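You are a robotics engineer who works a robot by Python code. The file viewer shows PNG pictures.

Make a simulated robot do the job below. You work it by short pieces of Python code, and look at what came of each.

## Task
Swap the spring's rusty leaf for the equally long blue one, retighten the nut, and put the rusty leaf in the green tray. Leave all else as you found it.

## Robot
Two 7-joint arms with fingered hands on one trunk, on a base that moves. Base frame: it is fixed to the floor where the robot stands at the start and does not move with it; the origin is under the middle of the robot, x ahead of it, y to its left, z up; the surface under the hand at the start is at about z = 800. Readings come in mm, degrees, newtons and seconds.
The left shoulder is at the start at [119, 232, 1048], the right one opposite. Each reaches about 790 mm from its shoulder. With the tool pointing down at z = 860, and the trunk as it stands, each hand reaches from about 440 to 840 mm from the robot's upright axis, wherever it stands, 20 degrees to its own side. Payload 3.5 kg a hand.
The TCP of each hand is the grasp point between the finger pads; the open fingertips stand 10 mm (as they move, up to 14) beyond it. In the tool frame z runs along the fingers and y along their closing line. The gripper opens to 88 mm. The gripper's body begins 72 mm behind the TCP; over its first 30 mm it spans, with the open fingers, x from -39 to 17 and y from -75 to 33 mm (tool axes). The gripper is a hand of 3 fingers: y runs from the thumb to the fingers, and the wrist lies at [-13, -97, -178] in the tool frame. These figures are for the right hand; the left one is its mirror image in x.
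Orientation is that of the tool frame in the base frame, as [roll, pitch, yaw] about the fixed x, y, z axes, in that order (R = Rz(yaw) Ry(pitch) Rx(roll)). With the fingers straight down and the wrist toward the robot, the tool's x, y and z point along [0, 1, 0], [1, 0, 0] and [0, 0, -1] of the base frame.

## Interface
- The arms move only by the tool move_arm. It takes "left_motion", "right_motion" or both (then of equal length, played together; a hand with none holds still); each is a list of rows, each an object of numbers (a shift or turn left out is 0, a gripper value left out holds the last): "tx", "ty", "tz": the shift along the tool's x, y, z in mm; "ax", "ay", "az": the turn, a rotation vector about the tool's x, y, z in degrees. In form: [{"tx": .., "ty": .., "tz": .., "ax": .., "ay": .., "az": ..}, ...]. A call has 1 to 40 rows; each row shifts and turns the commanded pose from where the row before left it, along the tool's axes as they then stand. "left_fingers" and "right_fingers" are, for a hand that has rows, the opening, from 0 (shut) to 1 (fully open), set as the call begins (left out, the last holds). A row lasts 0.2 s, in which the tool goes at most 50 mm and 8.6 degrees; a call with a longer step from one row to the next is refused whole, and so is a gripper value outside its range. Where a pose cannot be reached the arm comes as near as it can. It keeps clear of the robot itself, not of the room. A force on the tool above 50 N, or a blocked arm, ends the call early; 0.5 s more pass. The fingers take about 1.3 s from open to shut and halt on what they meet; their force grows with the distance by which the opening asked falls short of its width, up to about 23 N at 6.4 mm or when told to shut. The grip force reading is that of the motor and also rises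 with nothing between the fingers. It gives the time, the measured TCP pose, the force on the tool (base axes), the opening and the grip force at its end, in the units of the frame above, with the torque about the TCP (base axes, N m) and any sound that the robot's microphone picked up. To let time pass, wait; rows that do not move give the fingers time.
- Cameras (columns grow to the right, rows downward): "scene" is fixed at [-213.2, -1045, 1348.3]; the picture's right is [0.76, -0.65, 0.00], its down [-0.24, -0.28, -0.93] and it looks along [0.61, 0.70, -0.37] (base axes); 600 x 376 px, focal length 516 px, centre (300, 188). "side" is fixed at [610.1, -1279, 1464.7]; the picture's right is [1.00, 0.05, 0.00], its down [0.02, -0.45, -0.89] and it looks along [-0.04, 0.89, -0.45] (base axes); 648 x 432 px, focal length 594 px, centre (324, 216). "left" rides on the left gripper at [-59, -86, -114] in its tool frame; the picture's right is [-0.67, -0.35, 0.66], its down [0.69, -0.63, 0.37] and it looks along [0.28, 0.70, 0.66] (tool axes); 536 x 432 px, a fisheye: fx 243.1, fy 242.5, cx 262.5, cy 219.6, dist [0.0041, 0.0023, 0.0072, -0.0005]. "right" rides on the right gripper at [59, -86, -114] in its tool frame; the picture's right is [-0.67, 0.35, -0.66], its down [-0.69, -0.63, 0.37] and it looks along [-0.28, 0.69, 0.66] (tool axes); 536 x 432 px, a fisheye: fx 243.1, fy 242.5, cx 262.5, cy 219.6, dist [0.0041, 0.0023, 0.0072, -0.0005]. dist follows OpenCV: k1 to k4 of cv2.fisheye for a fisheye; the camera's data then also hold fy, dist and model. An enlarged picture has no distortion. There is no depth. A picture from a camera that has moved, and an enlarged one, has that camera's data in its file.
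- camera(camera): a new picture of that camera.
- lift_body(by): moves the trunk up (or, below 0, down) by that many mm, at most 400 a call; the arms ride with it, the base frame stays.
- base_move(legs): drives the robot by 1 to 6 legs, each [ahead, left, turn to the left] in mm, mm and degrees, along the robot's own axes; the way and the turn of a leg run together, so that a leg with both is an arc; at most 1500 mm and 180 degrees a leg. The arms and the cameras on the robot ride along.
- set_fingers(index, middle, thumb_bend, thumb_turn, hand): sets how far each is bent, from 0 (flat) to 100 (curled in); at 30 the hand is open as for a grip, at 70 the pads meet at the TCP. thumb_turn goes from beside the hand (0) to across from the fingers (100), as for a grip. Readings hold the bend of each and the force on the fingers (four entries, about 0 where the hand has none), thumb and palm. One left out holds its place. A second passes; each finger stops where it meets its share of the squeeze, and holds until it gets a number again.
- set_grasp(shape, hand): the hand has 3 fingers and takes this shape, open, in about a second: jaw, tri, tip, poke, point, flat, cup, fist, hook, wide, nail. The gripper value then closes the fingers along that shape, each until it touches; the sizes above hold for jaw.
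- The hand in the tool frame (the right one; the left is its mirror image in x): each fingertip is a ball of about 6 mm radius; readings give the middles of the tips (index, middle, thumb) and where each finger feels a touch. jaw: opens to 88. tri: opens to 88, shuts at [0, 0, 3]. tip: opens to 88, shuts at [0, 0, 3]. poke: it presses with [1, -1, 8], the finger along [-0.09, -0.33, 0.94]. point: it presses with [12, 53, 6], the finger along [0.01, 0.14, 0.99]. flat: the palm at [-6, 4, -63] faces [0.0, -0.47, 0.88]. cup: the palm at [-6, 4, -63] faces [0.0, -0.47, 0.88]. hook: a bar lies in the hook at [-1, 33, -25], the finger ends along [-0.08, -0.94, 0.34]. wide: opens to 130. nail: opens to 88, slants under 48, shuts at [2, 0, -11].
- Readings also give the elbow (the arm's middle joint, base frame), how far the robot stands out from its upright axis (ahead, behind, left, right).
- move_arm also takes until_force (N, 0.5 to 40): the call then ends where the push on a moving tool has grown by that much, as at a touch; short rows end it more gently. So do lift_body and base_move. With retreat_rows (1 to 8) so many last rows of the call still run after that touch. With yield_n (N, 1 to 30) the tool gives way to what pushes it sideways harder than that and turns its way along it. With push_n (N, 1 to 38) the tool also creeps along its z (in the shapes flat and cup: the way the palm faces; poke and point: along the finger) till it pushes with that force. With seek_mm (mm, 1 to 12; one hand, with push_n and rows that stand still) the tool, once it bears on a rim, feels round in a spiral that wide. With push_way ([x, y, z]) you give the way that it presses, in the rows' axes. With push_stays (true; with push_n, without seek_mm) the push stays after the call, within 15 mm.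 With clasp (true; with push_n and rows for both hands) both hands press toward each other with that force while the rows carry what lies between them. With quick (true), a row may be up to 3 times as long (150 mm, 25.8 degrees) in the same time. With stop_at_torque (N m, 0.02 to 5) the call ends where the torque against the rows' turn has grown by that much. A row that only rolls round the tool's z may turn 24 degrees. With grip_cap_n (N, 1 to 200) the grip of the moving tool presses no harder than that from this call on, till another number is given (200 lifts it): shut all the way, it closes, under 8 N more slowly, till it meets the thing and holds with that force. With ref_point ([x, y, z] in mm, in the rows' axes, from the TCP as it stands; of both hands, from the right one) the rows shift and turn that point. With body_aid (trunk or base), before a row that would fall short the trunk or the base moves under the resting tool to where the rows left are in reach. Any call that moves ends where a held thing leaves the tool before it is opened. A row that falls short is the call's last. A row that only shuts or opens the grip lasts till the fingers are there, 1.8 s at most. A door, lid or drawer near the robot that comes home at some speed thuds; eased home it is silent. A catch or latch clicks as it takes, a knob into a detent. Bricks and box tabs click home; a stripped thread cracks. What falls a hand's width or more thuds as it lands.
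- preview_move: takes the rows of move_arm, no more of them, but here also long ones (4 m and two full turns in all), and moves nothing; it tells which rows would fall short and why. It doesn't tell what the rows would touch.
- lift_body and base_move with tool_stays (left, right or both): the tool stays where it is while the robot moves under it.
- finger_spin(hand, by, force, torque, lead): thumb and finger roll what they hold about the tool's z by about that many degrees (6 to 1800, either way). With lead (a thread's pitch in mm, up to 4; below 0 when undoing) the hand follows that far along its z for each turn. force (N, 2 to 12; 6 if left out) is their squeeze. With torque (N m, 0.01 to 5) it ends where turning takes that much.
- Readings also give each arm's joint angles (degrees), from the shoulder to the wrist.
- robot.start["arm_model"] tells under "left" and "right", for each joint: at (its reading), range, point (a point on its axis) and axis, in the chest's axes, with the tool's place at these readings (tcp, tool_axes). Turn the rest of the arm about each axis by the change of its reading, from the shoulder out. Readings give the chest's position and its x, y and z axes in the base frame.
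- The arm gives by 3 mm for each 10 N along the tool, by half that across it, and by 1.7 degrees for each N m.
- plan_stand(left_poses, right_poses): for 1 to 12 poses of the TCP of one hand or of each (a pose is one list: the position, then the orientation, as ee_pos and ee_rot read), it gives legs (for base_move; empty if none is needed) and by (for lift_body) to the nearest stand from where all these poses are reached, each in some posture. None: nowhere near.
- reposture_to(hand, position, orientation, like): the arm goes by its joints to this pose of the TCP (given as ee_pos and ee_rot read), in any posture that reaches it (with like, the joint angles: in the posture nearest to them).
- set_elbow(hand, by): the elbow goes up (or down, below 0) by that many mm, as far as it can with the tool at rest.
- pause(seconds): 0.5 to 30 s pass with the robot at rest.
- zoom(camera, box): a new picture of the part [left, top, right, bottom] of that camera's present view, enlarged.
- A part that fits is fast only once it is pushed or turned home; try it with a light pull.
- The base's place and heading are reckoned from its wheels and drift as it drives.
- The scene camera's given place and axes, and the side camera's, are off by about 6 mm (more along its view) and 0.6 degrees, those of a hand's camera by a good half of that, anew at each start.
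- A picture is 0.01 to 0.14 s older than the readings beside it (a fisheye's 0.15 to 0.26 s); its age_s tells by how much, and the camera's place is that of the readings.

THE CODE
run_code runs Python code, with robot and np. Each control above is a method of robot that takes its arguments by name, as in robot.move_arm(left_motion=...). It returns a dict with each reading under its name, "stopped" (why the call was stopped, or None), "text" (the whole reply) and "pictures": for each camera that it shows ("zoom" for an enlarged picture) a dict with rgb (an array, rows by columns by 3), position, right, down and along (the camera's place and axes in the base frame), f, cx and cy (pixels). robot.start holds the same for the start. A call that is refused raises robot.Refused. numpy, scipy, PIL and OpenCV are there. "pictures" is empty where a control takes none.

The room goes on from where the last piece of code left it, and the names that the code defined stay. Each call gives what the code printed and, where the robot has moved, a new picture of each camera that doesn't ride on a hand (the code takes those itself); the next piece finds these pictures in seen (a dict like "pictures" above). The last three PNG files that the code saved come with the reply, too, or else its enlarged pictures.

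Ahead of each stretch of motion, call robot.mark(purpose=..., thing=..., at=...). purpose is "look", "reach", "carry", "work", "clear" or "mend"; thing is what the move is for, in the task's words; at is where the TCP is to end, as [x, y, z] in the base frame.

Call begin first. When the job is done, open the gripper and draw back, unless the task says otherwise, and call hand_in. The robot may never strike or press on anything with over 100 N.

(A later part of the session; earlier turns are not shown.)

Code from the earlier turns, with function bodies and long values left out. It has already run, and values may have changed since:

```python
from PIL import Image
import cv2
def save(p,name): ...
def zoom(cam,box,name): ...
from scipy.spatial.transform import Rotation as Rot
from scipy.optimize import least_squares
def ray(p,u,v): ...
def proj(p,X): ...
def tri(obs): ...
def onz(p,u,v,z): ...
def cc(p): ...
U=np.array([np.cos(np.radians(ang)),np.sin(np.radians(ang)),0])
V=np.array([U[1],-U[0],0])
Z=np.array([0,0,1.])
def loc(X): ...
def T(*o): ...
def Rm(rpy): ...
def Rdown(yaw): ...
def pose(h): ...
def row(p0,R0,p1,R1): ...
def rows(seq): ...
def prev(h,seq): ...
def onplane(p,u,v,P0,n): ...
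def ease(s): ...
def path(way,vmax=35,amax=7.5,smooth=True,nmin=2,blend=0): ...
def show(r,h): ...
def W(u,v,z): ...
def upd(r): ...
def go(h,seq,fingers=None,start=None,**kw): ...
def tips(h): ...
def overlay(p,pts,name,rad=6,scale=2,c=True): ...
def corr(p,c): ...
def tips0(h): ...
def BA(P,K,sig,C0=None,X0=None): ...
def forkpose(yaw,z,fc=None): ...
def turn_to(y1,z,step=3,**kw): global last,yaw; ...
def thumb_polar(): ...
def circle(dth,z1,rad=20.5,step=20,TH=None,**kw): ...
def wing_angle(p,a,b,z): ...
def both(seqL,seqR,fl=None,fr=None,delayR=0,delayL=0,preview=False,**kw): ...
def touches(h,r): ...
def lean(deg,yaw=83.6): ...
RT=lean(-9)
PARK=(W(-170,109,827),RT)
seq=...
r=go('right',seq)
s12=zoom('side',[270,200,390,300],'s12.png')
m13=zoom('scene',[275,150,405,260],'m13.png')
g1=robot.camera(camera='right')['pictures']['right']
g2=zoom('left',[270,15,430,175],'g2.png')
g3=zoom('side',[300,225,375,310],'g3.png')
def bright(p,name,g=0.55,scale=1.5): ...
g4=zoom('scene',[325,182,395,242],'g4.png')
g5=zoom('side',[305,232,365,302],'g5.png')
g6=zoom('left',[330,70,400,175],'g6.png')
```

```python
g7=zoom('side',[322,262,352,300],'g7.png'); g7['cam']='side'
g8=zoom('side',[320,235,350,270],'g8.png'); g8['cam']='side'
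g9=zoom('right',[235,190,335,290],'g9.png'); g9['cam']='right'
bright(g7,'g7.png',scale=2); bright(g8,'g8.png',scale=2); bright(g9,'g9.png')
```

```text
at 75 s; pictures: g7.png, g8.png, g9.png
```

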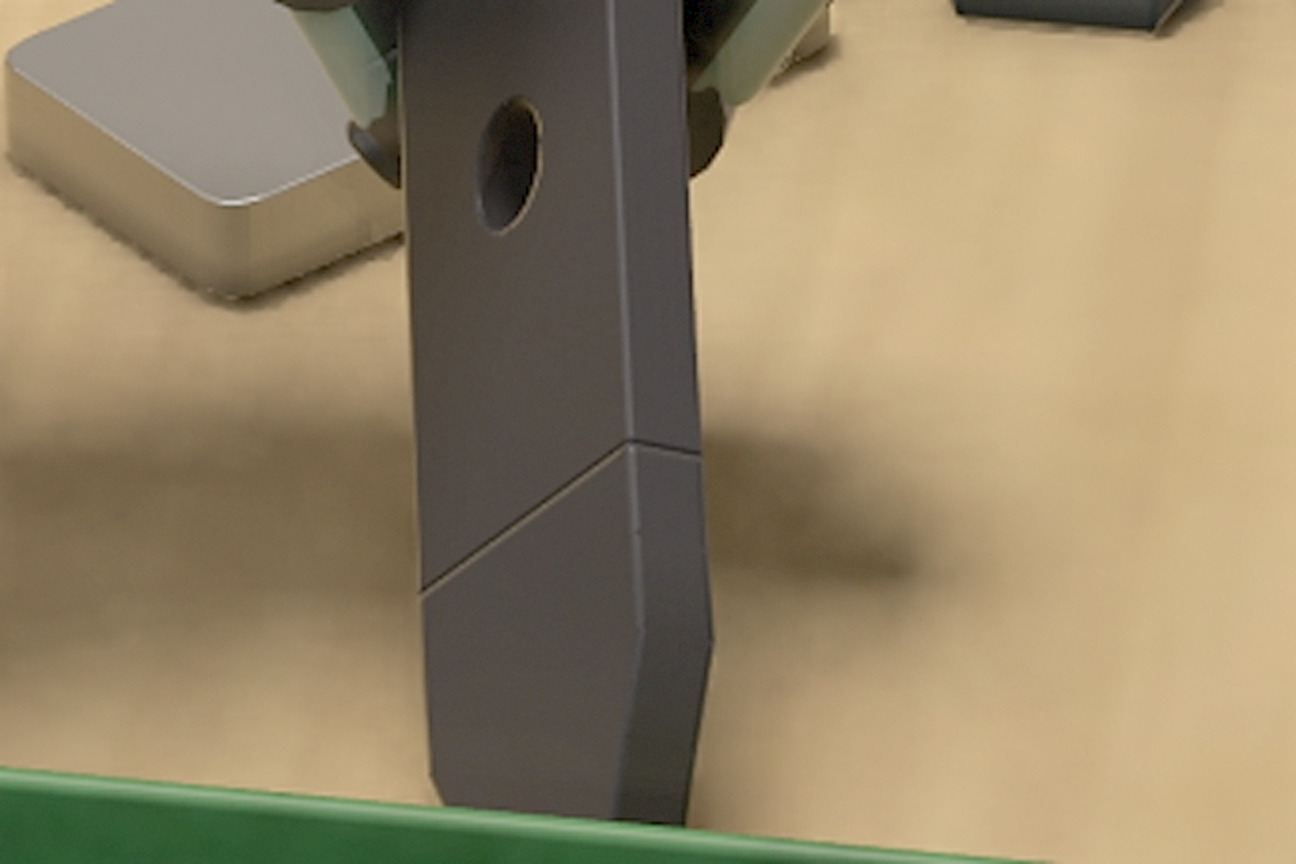

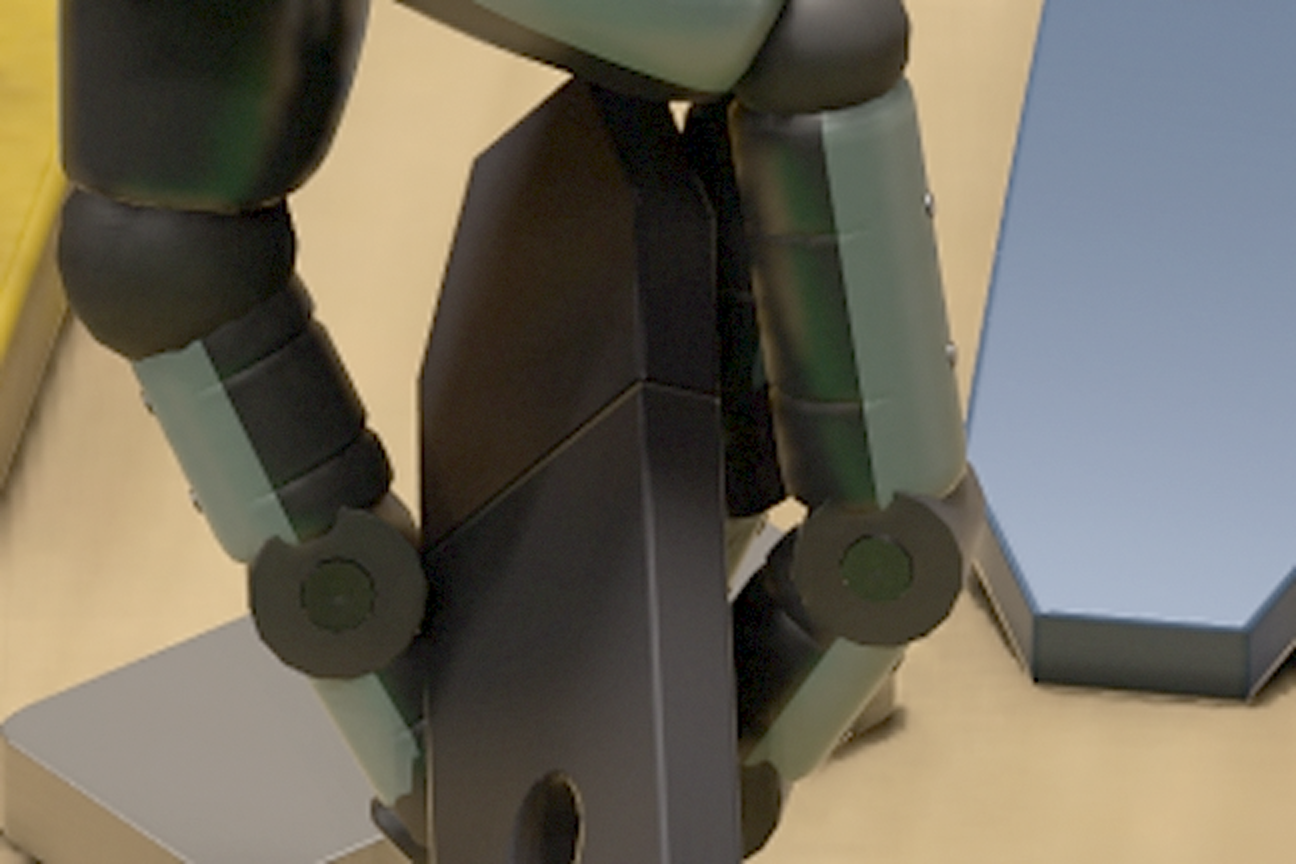

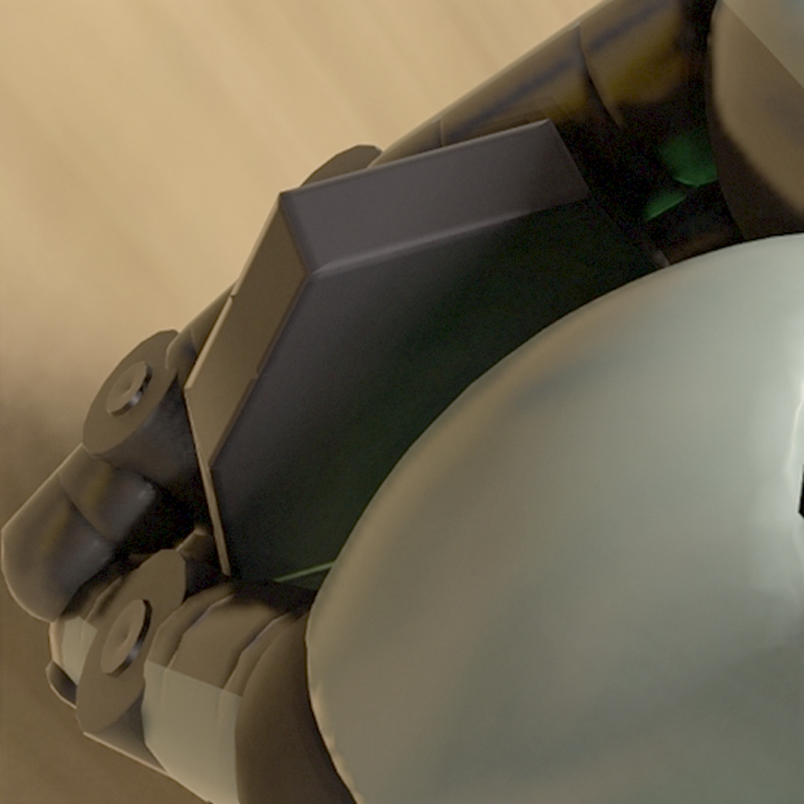

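```python
RC=350.
def lp(a,b,t=0,sg=1):
    """point of a leaf: a along, b across, t depth under the top face"""
    e=max(0,abs(a)-32); ph=e/RC
    return np.array([np.sign(a)*(min(abs(a),32)+(RC-t)*np.sin(ph)),b,sg*(-(RC-(RC-t)*np.cos(ph)))])
def fit(obs,p0,R0):
    def res(x):
        R=Rot.from_rotvec(x[3:]).as_matrix()@R0
        return np.concatenate([(proj(cc(p),x[:3]+R@m)-np.array(uv)/s)/(p['f']/np.linalg.norm(x[:3]-p['position'])) for p,s,m,uv in obs])
    s=least_squares(res,np.r_[p0,0,0,0]); R=Rot.from_rotvec(s.x[3:]).as_matrix()@R0
    return s.x[:3],R,np.linalg.norm(res(s.x).reshape(-1,2),axis=1)
def dloc(d): return np.round([d@U,d@V,d[2]],3)
# a along +u, c toward -v, b = c x a
R0=np.array([U,np.cross(-V,U),-V]).T; print(R0[:,1])
up=np.sign(R0[2,1])*17
obs=[(g4,1.5,lp(-32,-up),(441,443)),(g4,1.5,lp(-32,up),(541,346)),(g4,1.5,lp(32,up),(367,149)),(g4,1.5,lp(0,0),(404,296)),
(g5,1.5,lp(-32,-up),(412,519)),(g5,1.5,lp(-32,up),(497,458)),(g5,1.5,lp(32,up),(484,172)),(g5,1.5,lp(32,-up),(403,234)),(g5,1.5,lp(0,0),(447,344))]
p5,R5,e=fit(obs,W(-190,110,850),R0); print(loc(p5),e); 
np.set_printoptions(precision=2)
print([dloc(R5[:,i]) for i in range(3)])
for a,b in[(-64,-9),(-64,9),(-52,-17),(-52,17),(0,-17),(0,17),(52,-17),(52,17),(64,-9),(64,9)]: print(a,b,loc(p5+R5@lp(a,b,3.5)))
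print([loc(t) for t in tips('right')])
pp,Rp=pose('right'); print('tips in leaf',[R5.T@(t-p5) for t in tips('right')])
print('plate hole',T((g4,125/1.5,332/1.5),(g1,164,225),(g6,176/1.5,406/1.5)))
print('plate corners',[loc(onz(cc(g1),u,v,825)) for u,v in[(133,168),(183,173),(195,283),(143,289)]])
```

```text
[ 0.  0. -1.]
[-200.8  119.2  860.8] [0.2 0.2 0.4 0.  0.2 0.2 0.4 0.4 0.3]
[array([ 0.82, -0.16,  0.54]), array([ 0.38, -0.56, -0.74]), array([-0.42, -0.81,  0.4 ])]
-64 -9 [-254.49  138.49  830.88]
-64 9 [-247.69  128.43  817.6 ]
-52 -17 [-248.14  140.34  843.58]
-52 17 [-235.28  121.33  818.49]
0 -17 [-205.72  131.55  871.97]
0 17 [-192.86  112.54  846.88]
52 -17 [-162.83  123.68  899.92]
52 17 [-149.97  104.68  874.83]
64 -9 [-149.67  118.02  900.1 ]
64 9 [-142.87  107.96  886.82]
[array([-166.67,  113.47,  847.57]), array([-180.05,  121.48,  846.88]), array([-171.73,  105.66,  848.8 ])]
tips in leaf [array([ 21.8 ,  25.88, -15.05]), array([  9.12,  16.86, -16.18]), array([19.55, 27.43, -6.07])]
plate hole (array([-117.4 ,  100.26,  825.35]), array([0.96, 0.76, 1.68]))
plate corners [array([-78.69, 108.95, 825.  ]), array([-101.93,  137.67,  825.  ]), array([-155.39,   86.89,  825.  ]), array([-131.12,   61.76,  825.  ])]
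at 75 s; pictures: none, as the robot has not moved
```

```python
piv=W(-242,125,815.5)
p0,R0h=pose('right')
ah=np.cos(np.radians(-11))*U+np.sin(np.radians(-11))*V
def sw(y,pt):
    Rq=Rot.from_rotvec(np.radians(-y)*Z).as_matrix()@Rot.from_rotvec(np.radians(-pt)*np.cross(ah,Z)).as_matrix()
    return Rq
seq=[]
n=12
for i in range(1,n+1):
    s=ease(i/n); Rq=sw(33*s,12*ease(max(0,(i/n-0.3)/0.7)))
    seq.append((piv+Rq@(p0-piv),Rq@R0h))
print(loc(seq[-1][0])); pr=prev('right',seq); print(pr['text'])
for a,b in[(-64,9),(0,17),(0,-17),(64,9),(64,-9)]: print(a,b,loc(piv+Rq@(p5+R5@lp(a,b,3.5)-piv)))
print('cam',loc(seq[-1][0]+seq[-1][1]@[59,-86,-114]),'wrist',loc(seq[-1][0]+seq[-1][1]@[-13,-97,-178]))
if 'every row' in pr['text']:
    robot.mark(purpose='mend',thing='the short dark leaf',at=seq[-1][0].tolist())
    r=go('right',seq,until_force=6); show(r,'right'); print(loc(pose('right')[0]),[loc(t) for t in tips('right')])
    g4=zoom('scene',[315,165,415,245],'g4.png'); g4['cam']='scene'
    g5=zoom('side',[305,225,405,305],'g5.png'); g5['cam']='side'
    bright(g4,'g4.png'); bright(g5,'g5.png')
```

```text
[-169.18  152.7   832.27]
every row is in reach
right fingertips at the last pose, as now bent (base frame): [[618.0, -295.0, 829.0], [614.0, -308.0, 835.0], [612.0, -297.0, 833.0]]
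-64 9 [-248.1   124.99  818.85]
0 17 [-188.98  143.35  835.68]
0 -17 [-204.95  154.37  863.6 ]
64 9 [-137.87  169.43  864.35]
64 -9 [-146.32  175.27  879.14]
cam [-40.34 128.36 914.  ] wrist [-69.99  91.43 998.61]
t 80.6 stopped: None
   right ee_pos [615.1, -297.0, 832.1]
   right ee_rot [176.7, 20.7, 50.3]
   right wrist_force [0.3, -0.7, -1.7]
   right torque [-0.02, 0.0, 0.0]
   right width 3.7
   right gripper_force 13.9
   right finger forces [0.6, 0.0, 0.0, 0.0, 0.5, 0.0]
   right fingertips [[4.7, 1.8, 1.8], [-9.5, 5.9, 2.1], [-1.5, -0.8, -1.0]]
   right joint angles [111.9, 60.3, -103.1, 94.4, -151.2, 109.3, -122.1]
[-169.25  154.55  832.1 ] [array([-167.13,  158.23,  828.85]), array([-180.5 ,  154.32,  833.81]), array([-169.67,  153.25,  833.52])]
at 81 s; pictures: scene, side, g4.png, g5.png
```

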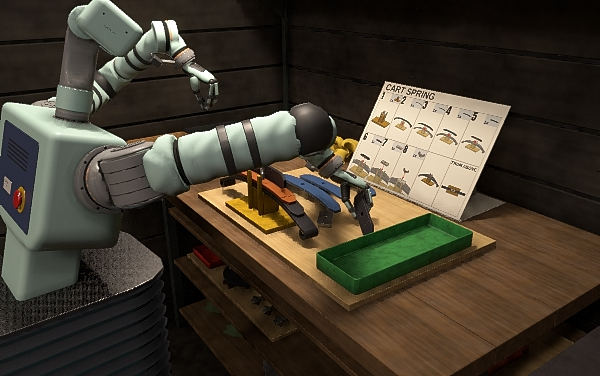

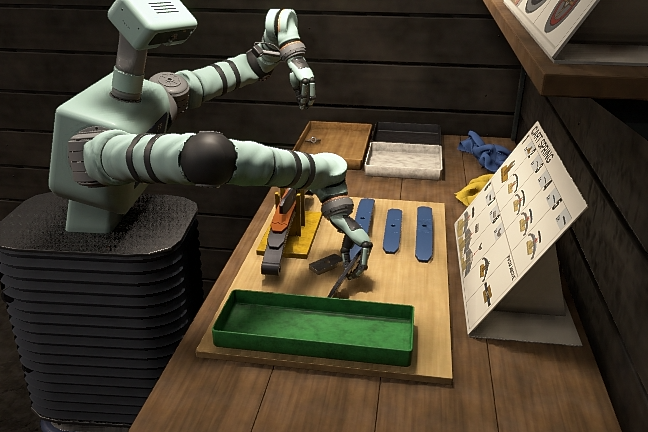

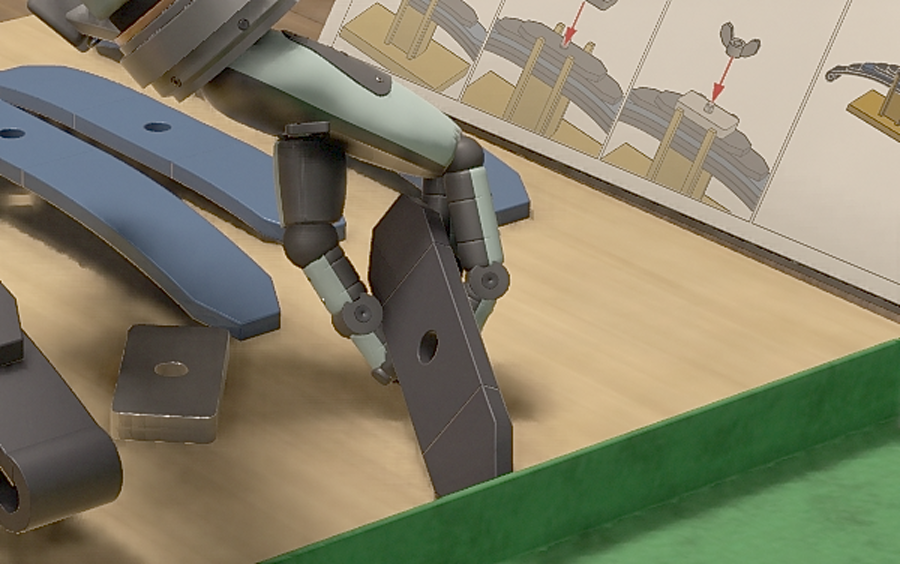

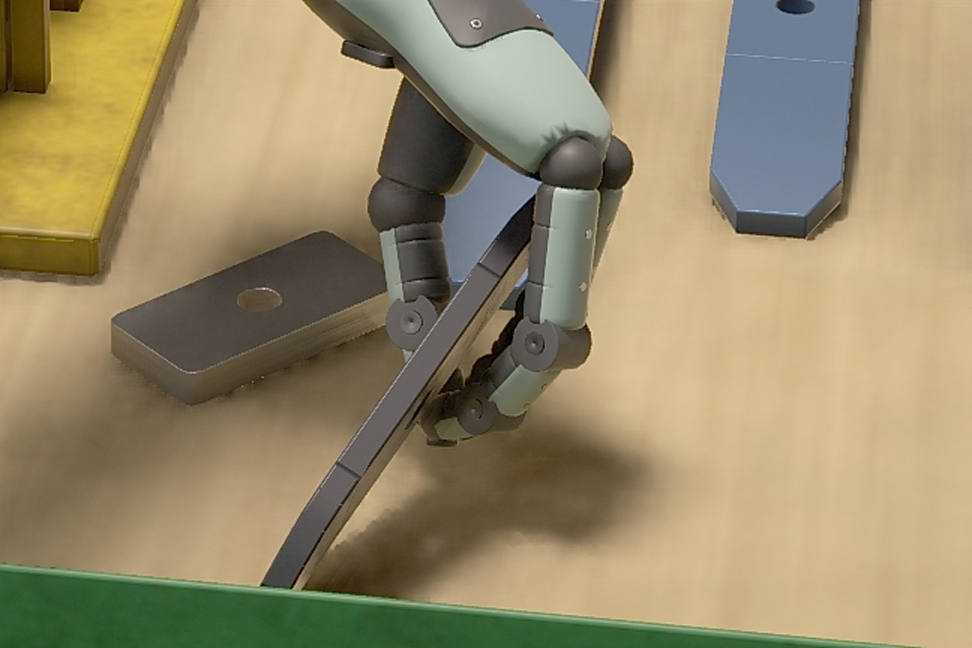

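```python
p0,R0h=pose('right')
seq=[(p0+np.array([0,0,0.6])*i+R0h[:,1]*1.2*i,R0h) for i in range(1,8)]
robot.mark(purpose='mend',thing='the short dark leaf',at=seq[-1][0].tolist())
r=go('right',seq,fingers=0.85); show(r,'right'); print(r['text'][-200:]); print(loc(pose('right')[0]),[loc(t) for t in tips('right')])
g4=zoom('scene',[315,165,415,245],'g4.png'); g4['cam']='scene'
g5=zoom('side',[305,225,405,305],'g5.png'); g5['cam']='side'
g9=zoom('right',[150,150,350,350],'g9.png'); g9['cam']='right'
bright(g4,'g4.png'); bright(g5,'g5.png'); bright(g9,'g9.png')
```

```text
t 83.0 stopped: None
   right ee_pos [619.4, -303.1, 836.5]
   right ee_rot [176.7, 20.8, 50.2]
   right wrist_force [0.2, 0.6, -0.7]
   right torque [0.01, 0.02, 0.0]
   right width 73.8
   right gripper_force 0.0
   right finger forces [0.0, 0.0, 0.0, 0.1, 0.1, 0.0]
   right fingertips [[4.7, 43.3, 3.9], [-8.7, 44.2, 3.3], [0.0, -44.7, 2.7]]
   right joint angles [112.7, 59.4, -105.7, 92.0, -148.5, 105.8, -121.3]

robot x, y, heading: [4.6, 2.4, -0.3]
stands out: [674.0, 237.0, 523.0, 458.0]
chest position: [59.4, -0.3, 1037.7]
chest axes: [[0.9579, 0.0, -0.2869], [0.0, 1.0, -0.0001], [0.2869, 0.0001, 0.9579]]
[-174.85  159.48  836.5 ] [array([-195.64,  197.84,  833.52]), array([-206.36,  191.76,  838.89]), array([-151.81,  121.4 ,  831.57])]
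at 84 s; pictures: scene, side, g4.png, g5.png, g9.png
```

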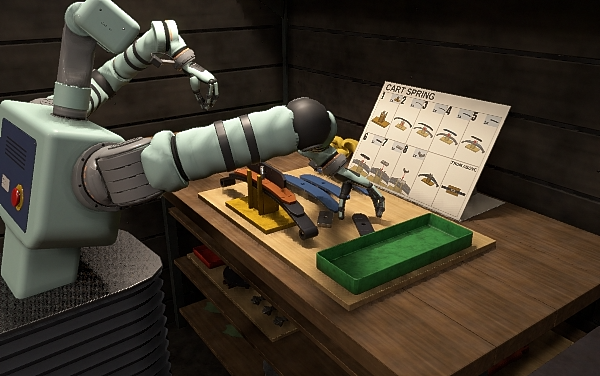

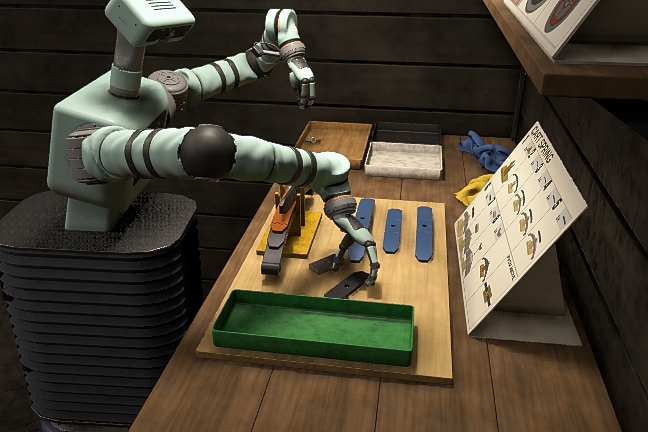

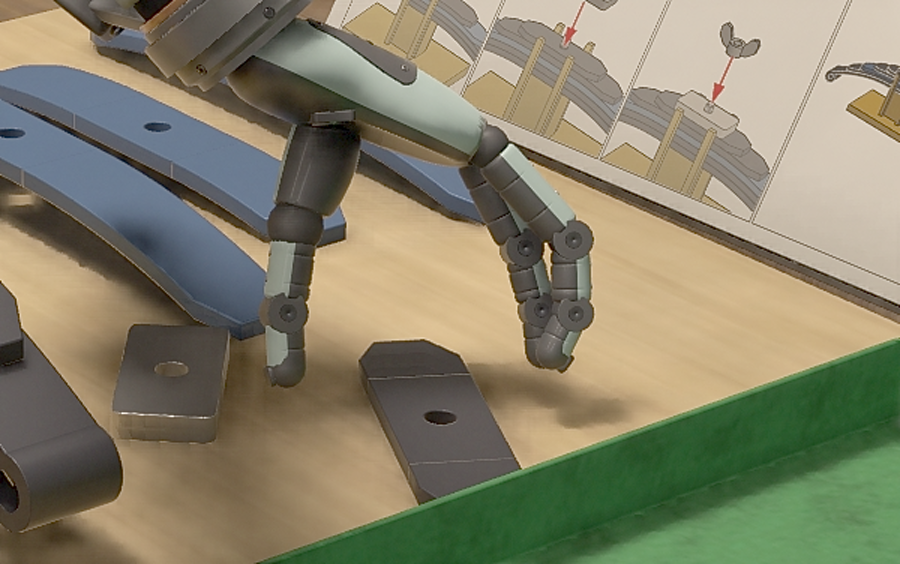

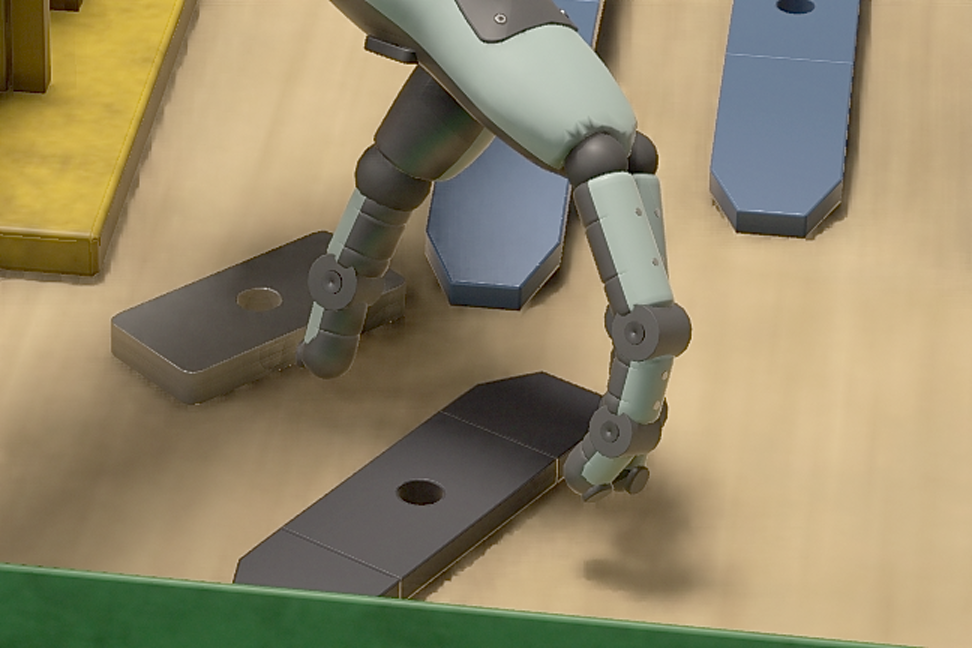

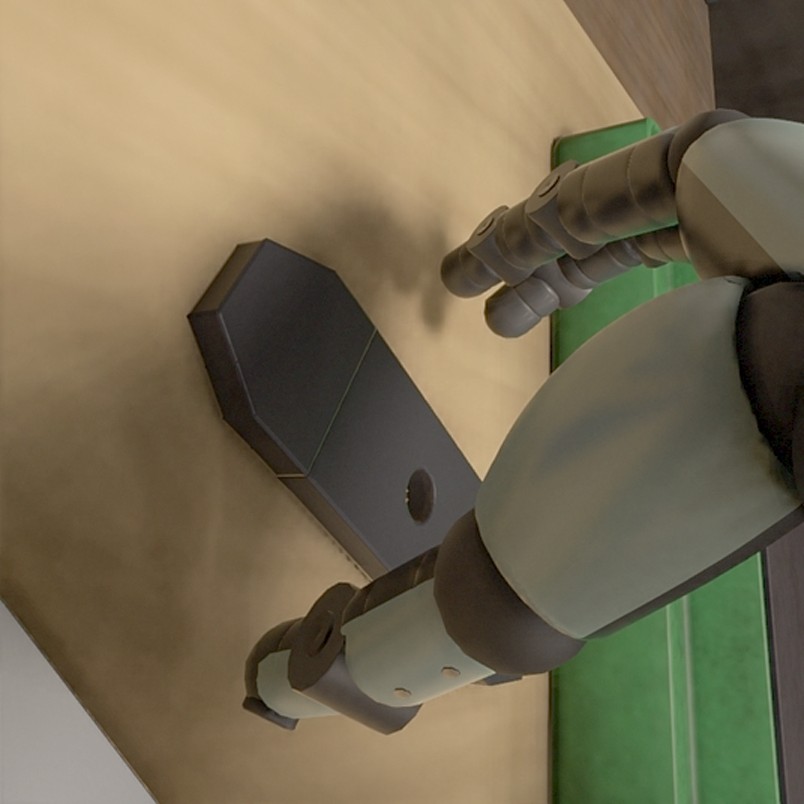

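```python
k1=zoom('scene',[228,150,312,208],'k1.png'); k1['cam']='scene'
k2=zoom('side',[262,175,332,235],'k2.png'); k2['cam']='side'
k3=zoom('left',[330,70,400,175],'k3.png'); k3['cam']='left'
bright(k1,'k1.png'); bright(k2,'k2.png'); bright(k3,'k3.png')
obs=[(g5,1.5,lp(32,17),(441,411)),(g5,1.5,lp(32,-17),(557,457)),(g5,1.5,lp(-32,17),(282,529)),(g5,1.5,lp(-32,-17),(400,579)),(g5,1.5,lp(0,0),(421,491)),
(g4,1.5,lp(32,17),(368,379)),(g4,1.5,lp(32,-17),(470,374)),(g4,1.5,lp(-32,17),(411,465)),(g4,1.5,lp(-32,-17),(514,459)),(g4,1.5,lp(0,0),(440,417)),
(g9,1.5,lp(32,17),(307,475)),(g9,1.5,lp(32,-17),(377,330)),(g9,1.5,lp(0,0),(421,495))]
Rflat=np.array([U,-V,Z]).T
p5,R5,e=fit(obs,W(-200,150,823),Rflat); print(loc(p5),e,[dloc(R5[:,i]) for i in range(3)])
print('tip',T((g5,542/1.5,373/1.5),(g9,221/1.5,311/1.5),(g4,373/1.5,342/1.5)), [loc(p5+R5@lp(64,b)) for b in(9,-9)])
```

```text
[-196.28  150.55  823.25] [0.93 0.65 0.72 0.42 0.78 0.66 0.38 0.51 0.21 0.23 0.71 1.36 1.15] [array([0.87, 0.49, 0.  ]), array([ 0.49, -0.87, -0.01]), array([ 0.  , -0.01,  1.  ])]
tip (array([-135.98,  173.65,  821.64]), array([1.12, 1.36, 0.42])) [array([-136.01,  173.76,  821.85]), array([-144.75,  189.49,  822.02])]
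at 86 s; pictures: k1.png, k2.png, k3.png
```

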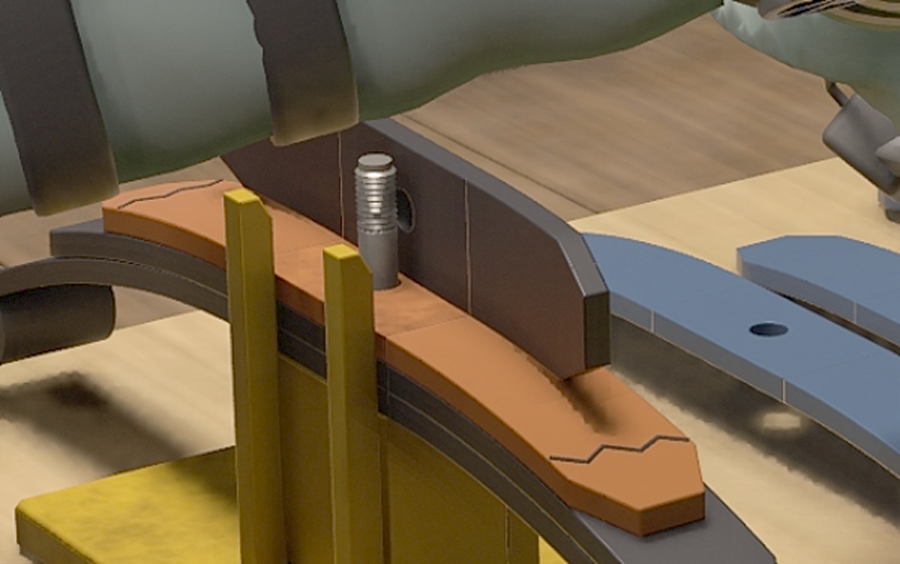

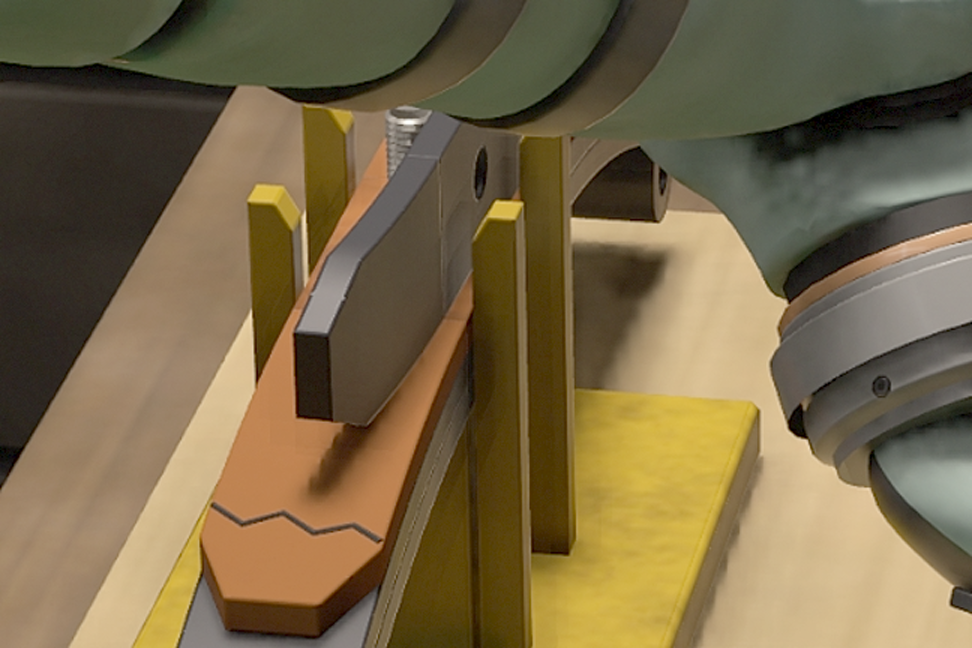

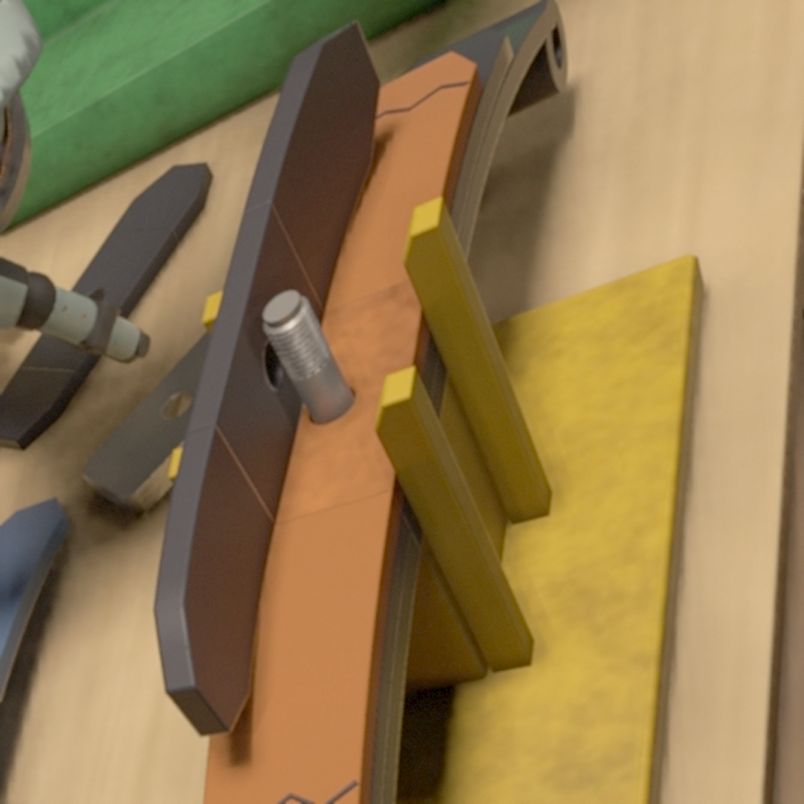

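```python
# a along +u, c (top) toward +v, b = c x a = up
R0=np.array([U,np.cross(V,U),V]).T; print(R0[:,1])
obs=[(k1,1.5,lp(-32,17,7),(465,178)),(k1,1.5,lp(-32,-17,7),(469,314)),(k1,1.5,lp(-96,9,7),(584,294)),(k1,1.5,lp(-96,9,0),(609,290)),(k1,1.5,lp(-96,-9,0),(610,364)),
(k2,1.5,lp(-32,17,0),(439,158)),(k2,1.5,lp(-96,9,0),(328,334)),(k2,1.5,lp(-96,9,7),(295,333)),(k2,1.5,lp(-96,-9,0),(332,420)),(k2,1.5,lp(0,0,0),(481,172)),
(k3,1.5,lp(32,17,7),(216,428)),(k3,1.5,lp(32,-17,7),(274,521)),(k3,1.5,lp(-32,17,7),(273,206)),(k3,1.5,lp(96,9,7),(197,690))]
p4,R4,e=fit(obs,W(0,12,925),R0); print(loc(p4),e,[dloc(R4[:,i]) for i in range(3)])
print('top edge',[loc(p4+R4@lp(a,17,3.5)) for a in(-12,0,12)])
tgt=(W(12.5,8.5,965),Rdown(83.8))
seq=path([pose('right'),(W(-170,155,885),pose('right')[1]),(W(-70,70,985),Rdown(78)),(W(5,14,985),Rdown(83.8)),tgt],vmax=30,amax=6,blend=20)
pr=prev('right',seq); print(len(seq),pr['text'])
def lean2(deg,yaw=83.8): return Rot.from_rotvec(np.radians(deg)*U).as_matrix()@Rdown(yaw)
print(prev('right',[tgt,(W(12.5,8.5,990),Rdown(83.8)),(W(-152,240,900),lean2(-35)),(W(-152,240,840),lean2(-35)),(W(-152,215,870),lean2(-35))])['text'])
```

```text
[-0.  0.  1.]
[ -0.1   15.55 925.42] [1.   0.86 1.22 0.31 0.39 1.55 0.44 1.2  0.24 1.65 0.74 1.68 1.67 1.54] [array([ 1.  ,  0.06, -0.  ]), array([0., 0., 1.]), array([-0.06,  1.  , -0.  ])]
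top edge [array([-11.85,  11.46, 942.46]), array([  0.13,  12.12, 942.43]), array([ 12.11,  12.78, 942.4 ])]
15 every row is in reach
right fingertips at the last pose, as now bent (base frame): [[534.0, -98.0, 963.0], [533.0, -112.0, 963.0], [447.0, -94.0, 964.0]]
right hand would fall short: row 3, 4, 5 (row 3: joint 5 at its end (1 is at the shoulder); short by 83.0 mm and 10.0 degrees; another posture of the arm reaches the last pose; with body_aid the robot looks for a place from which the rows are in reach)
right fingertips at the last pose, as now bent (base frame): [[715.0, -284.0, 893.0], [714.0, -298.0, 893.0], [643.0, -281.0, 844.0]]
at 88 s; pictures: scene, side
```

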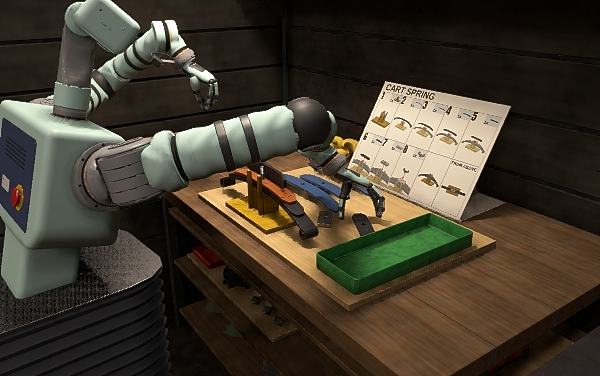

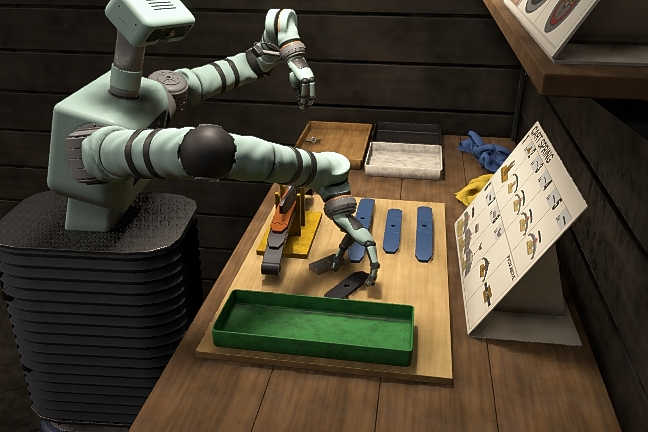

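```python
def leanx(deg,yaw): 
    R=Rdown(yaw); return Rot.from_rotvec(np.radians(deg)*R[:,0]).as_matrix()@R
for yw in(70,55,40,25):
  for ln in(-25,-35):
    Rr=leanx(ln,yw); pz=W(-180,245,840)
    t=prev('right',[tgt,(W(12.5,8.5,990),Rdown(83.8)),(W(-100,160,950),leanx(ln/2,(yw+84)/2)),(pz+[0,0,50],Rr),(pz,Rr),(pz-Rr[:,2]*40,Rr)])['text']
    print(yw,ln,t[:130].replace('\n',' '),'| wrist',loc(pz+Rr@[-13,-97,-178]),'cam',loc(pz+Rr@[59,-86,-114]))
```

```text
70 -25 every row is in reach right fingertips at the last pose, as now bent (base frame): [[728.0, -320.0, 892.0], [723.0, -333.0, 892.0] | wrist [-153.77   83.46  960.33] cam [-92.66 136.56 906.97]
70 -35 right hand would fall short: row 4, 5, 6 (row 4: joint 3, 5 at its end (1 is at the shoulder); short by 49.0 mm and 7.0 degrees; a | wrist [-149.38   65.57  930.17] cam [-90.34 127.13 884.06]
55 -25 every row is in reach right fingertips at the last pose, as now bent (base frame): [[727.0, -326.0, 892.0], [718.0, -337.0, 892.0] | wrist [-112.85   95.75  960.33] cam [-67.57 162.86 906.97]
55 -35 every row is in reach right fingertips at the last pose, as now bent (base frame): [[719.0, -320.0, 895.0], [711.0, -332.0, 895.0] | wrist [-103.99   79.61  930.17] cam [-62.89 154.35 884.06]
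40 -25 every row is in reach right fingertips at the last pose, as now bent (base frame): [[723.0, -331.0, 892.0], [713.0, -340.0, 892.0] | wrist [-76.51 118.22 960.33] cam [-50.14 194.76 906.97]
40 -35 every row is in reach right fingertips at the last pose, as now bent (base frame): [[717.0, -324.0, 895.0], [707.0, -333.0, 895.0] | wrist [-63.77 104.92 930.17] cam [-43.42 187.75 884.06]
25 -25 every row is in reach right fingertips at the last pose, as now bent (base frame): [[719.0, -335.0, 892.0], [706.0, -341.0, 892.0] | wrist [-47.23 149.32 960.33] cam [-41.56 230.08 906.97]
25 -35 every row is in reach right fingertips at the last pose, as now bent (base frame): [[715.0, -327.0, 895.0], [702.0, -333.0, 895.0] | wrist [-31.48 139.78 930.17] cam [-33.26 225.05 884.06]
at 91 s; pictures: scene, side
```

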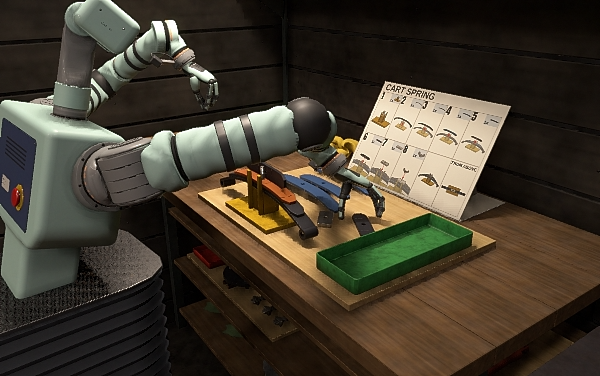

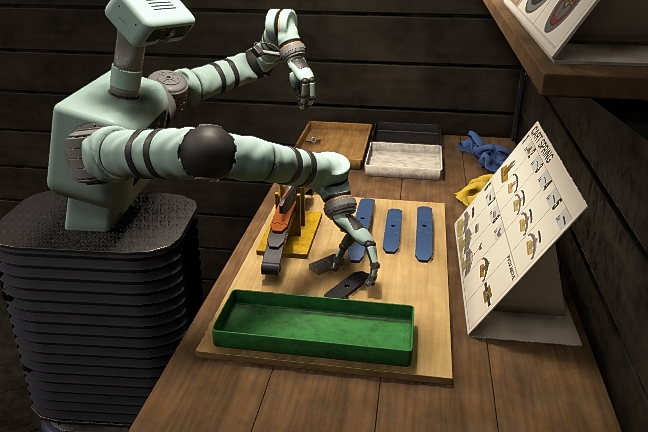

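```python
Y4=83.8-3
tgt=(W(11.5,12.3,962),Rdown(Y4))
seq=path([pose('right'),(W(-172,157,885),pose('right')[1]),(W(-70,70,985),Rdown(76)),(W(5,17,985),Rdown(Y4)),tgt],vmax=30,amax=6,blend=20)
robot.mark(purpose='mend',thing='the long dark leaf',at=tgt[0].tolist())
r=go('right',seq,fingers=22/88); show(r,'right'); print(loc(pose('right')[0]))
k4=zoom('right',[130,170,310,350],'k4.png'); k4['cam']='right'
k5=zoom('side',[262,160,332,225],'k5.png'); k5['cam']='side'
def edges(p,R,L,bs=(17,-17),ts=(0,7)):
    return [[p+R@lp(a,b*(1 if abs(a)<=L-13 else (9+8*(L-abs(a))/13)/17),t) for a in list(np.linspace(-L,-L+13,2))+list(np.linspace(-L+13,L-13,21))+[L]] for b in bs for t in ts]
def drawlines(p,lines,name,scale=1.5,pts=()):
    q=cc(p); im=cv2.resize(np.clip((np.asarray(p['rgb'])/255.)**0.6*255,0,255).astype(np.uint8),None,fx=scale,fy=scale,interpolation=cv2.INTER_CUBIC)
    for ln in lines:
        uv=np.array([(proj(q,x)+.5)*scale-.5 for x in ln]); cv2.polylines(im,[np.round(uv*8).astype(np.int32)],False,(0,255,0),1,cv2.LINE_AA,3)
    for Xp in pts:
        uv=proj(q,Xp); rr=np.linalg.norm(proj(q,Xp+6*q['right'])-uv); cv2.circle(im,tuple(int(round(x)) for x in (uv+.5)*scale-.5),int(rr*scale),(255,0,0),1,cv2.LINE_AA)
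    Image.fromarray(im).save(name)
drawlines(k4,edges(p4,R4,96,bs=(17,)),'o1.png',pts=tips('right')); drawlines(k5,edges(p4,R4,96,bs=(17,)),'o2.png',pts=tips('right'))
```

```text
t 94.2 stopped: None
   right ee_pos [496.4, -100.3, 962.7]
   right ee_rot [-179.9, 0.1, 80.8]
   right wrist_force [0.9, 0.8, -0.7]
   right torque [-0.02, 0.01, 0.05]
   right width 23.3
   right gripper_force 0.1
   right finger forces [0.0, 0.0, 0.1, 0.0, 0.0, 0.0]
   right fingertips [[5.2, 17.1, 3.0], [-9.3, 16.9, 3.4], [0.5, -17.1, 2.1]]
   right joint angles [126.4, 63.2, -86.2, 125.6, -135.5, 103.0, -111.8]
[ 13.43  15.23 962.7 ]
at 95 s; pictures: scene, side, k5.png, o1.png, o2.png
```

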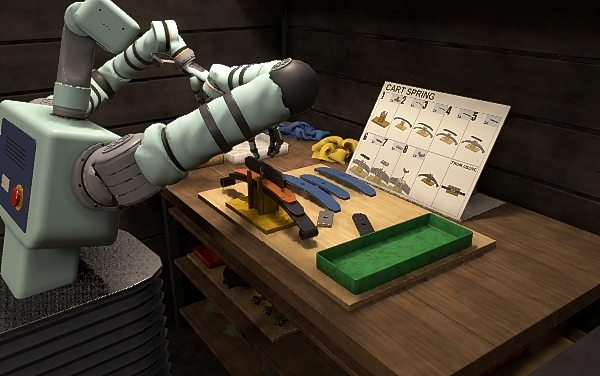

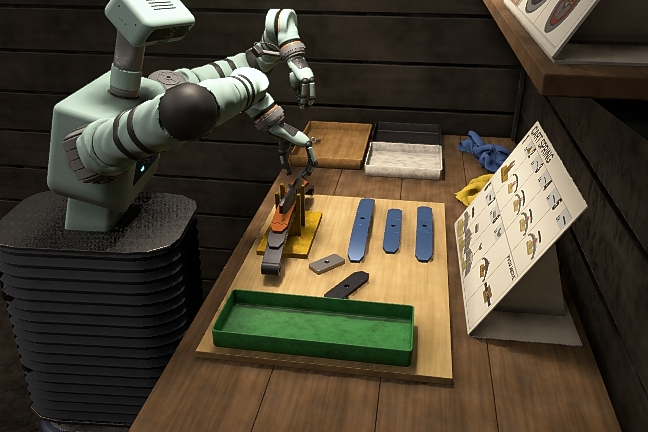

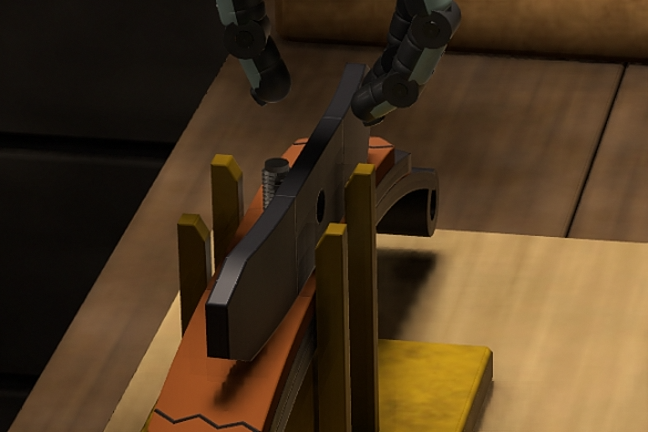

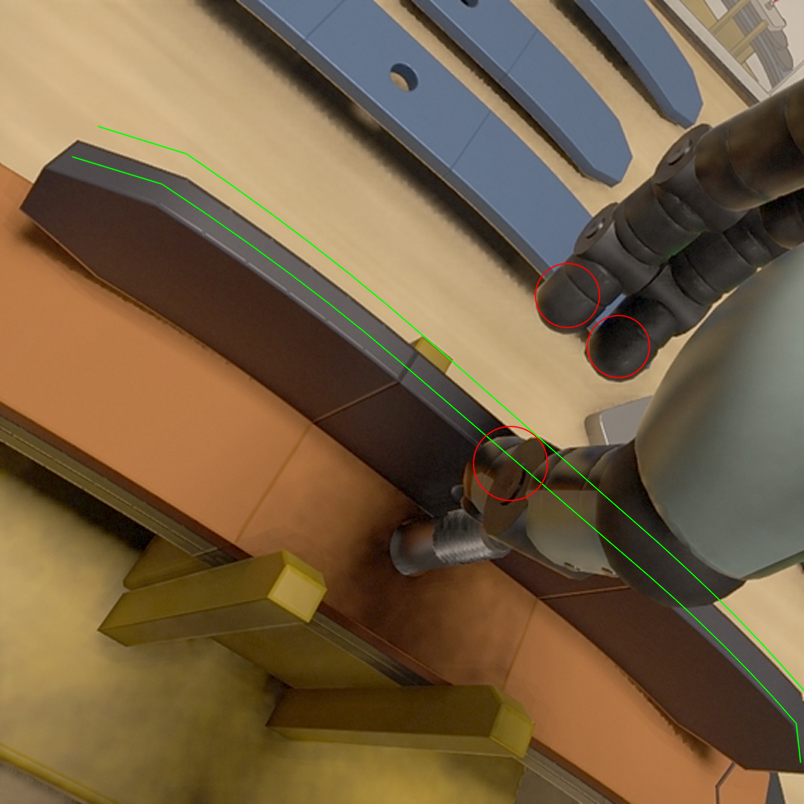

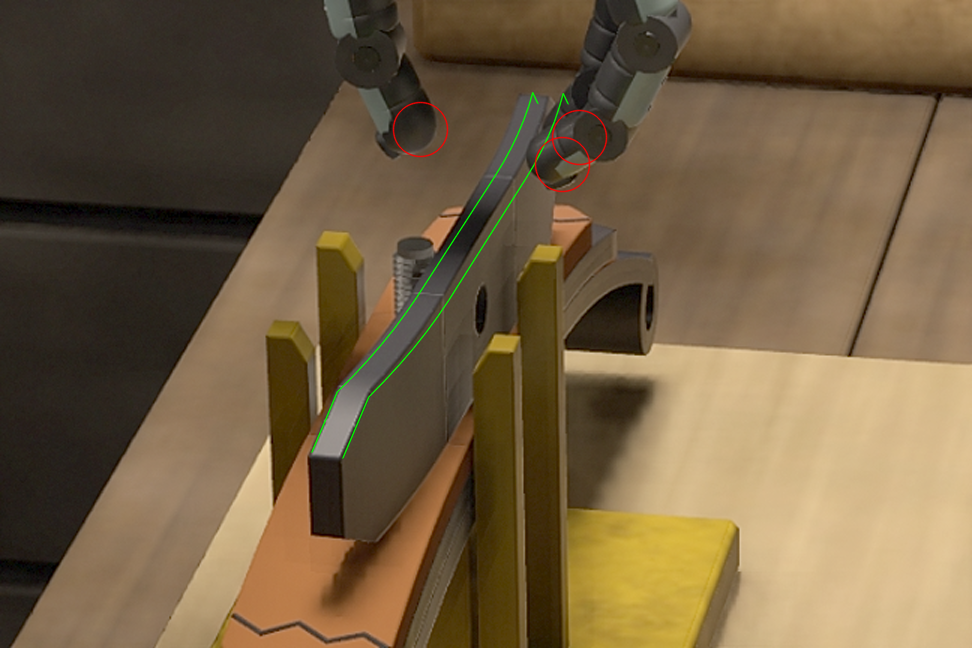

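```python
tgt=(W(11.7,12.3,939),Rdown(81.5))
robot.mark(purpose='mend',thing='the long dark leaf',at=tgt[0].tolist())
r=go('right',path([pose('right'),(W(11.7,12.3,952),Rdown(81.5)),tgt],vmax=4.5,blend=3),until_force=3); show(r,'right'); print(loc(pose('right')[0]))
k4=zoom('right',[190,210,310,330],'k4.png'); k4['cam']='right'
k5=zoom('side',[272,165,322,205],'k5.png'); k5['cam']='side'
k6=zoom('scene',[240,150,290,190],'k6.png'); k6['cam']='scene'
bright(k4,'k4.png');bright(k5,'k5.png');bright(k6,'k6.png')
```

```text
t 96.9 stopped: None
   right ee_pos [492.0, -101.8, 938.4]
   right ee_rot [-179.7, 0.1, 81.3]
   right wrist_force [-0.8, 0.3, 0.0]
   right torque [0.02, 0.0, 0.02]
   right width 23.3
   right gripper_force 0.0
   right finger forces [0.1, 0.0, 0.0, 0.0, 0.0, 0.0]
   right fingertips [[5.2, 17.1, 3.0], [-9.3, 16.9, 3.4], [0.5, -17.1, 2.1]]
   right joint angles [123.7, 62.7, -87.5, 127.8, -138.5, 101.6, -108.7]
[ 11.46  11.02 938.4 ]
at 97 s; pictures: scene, side, k4.png, k5.png, k6.png
```

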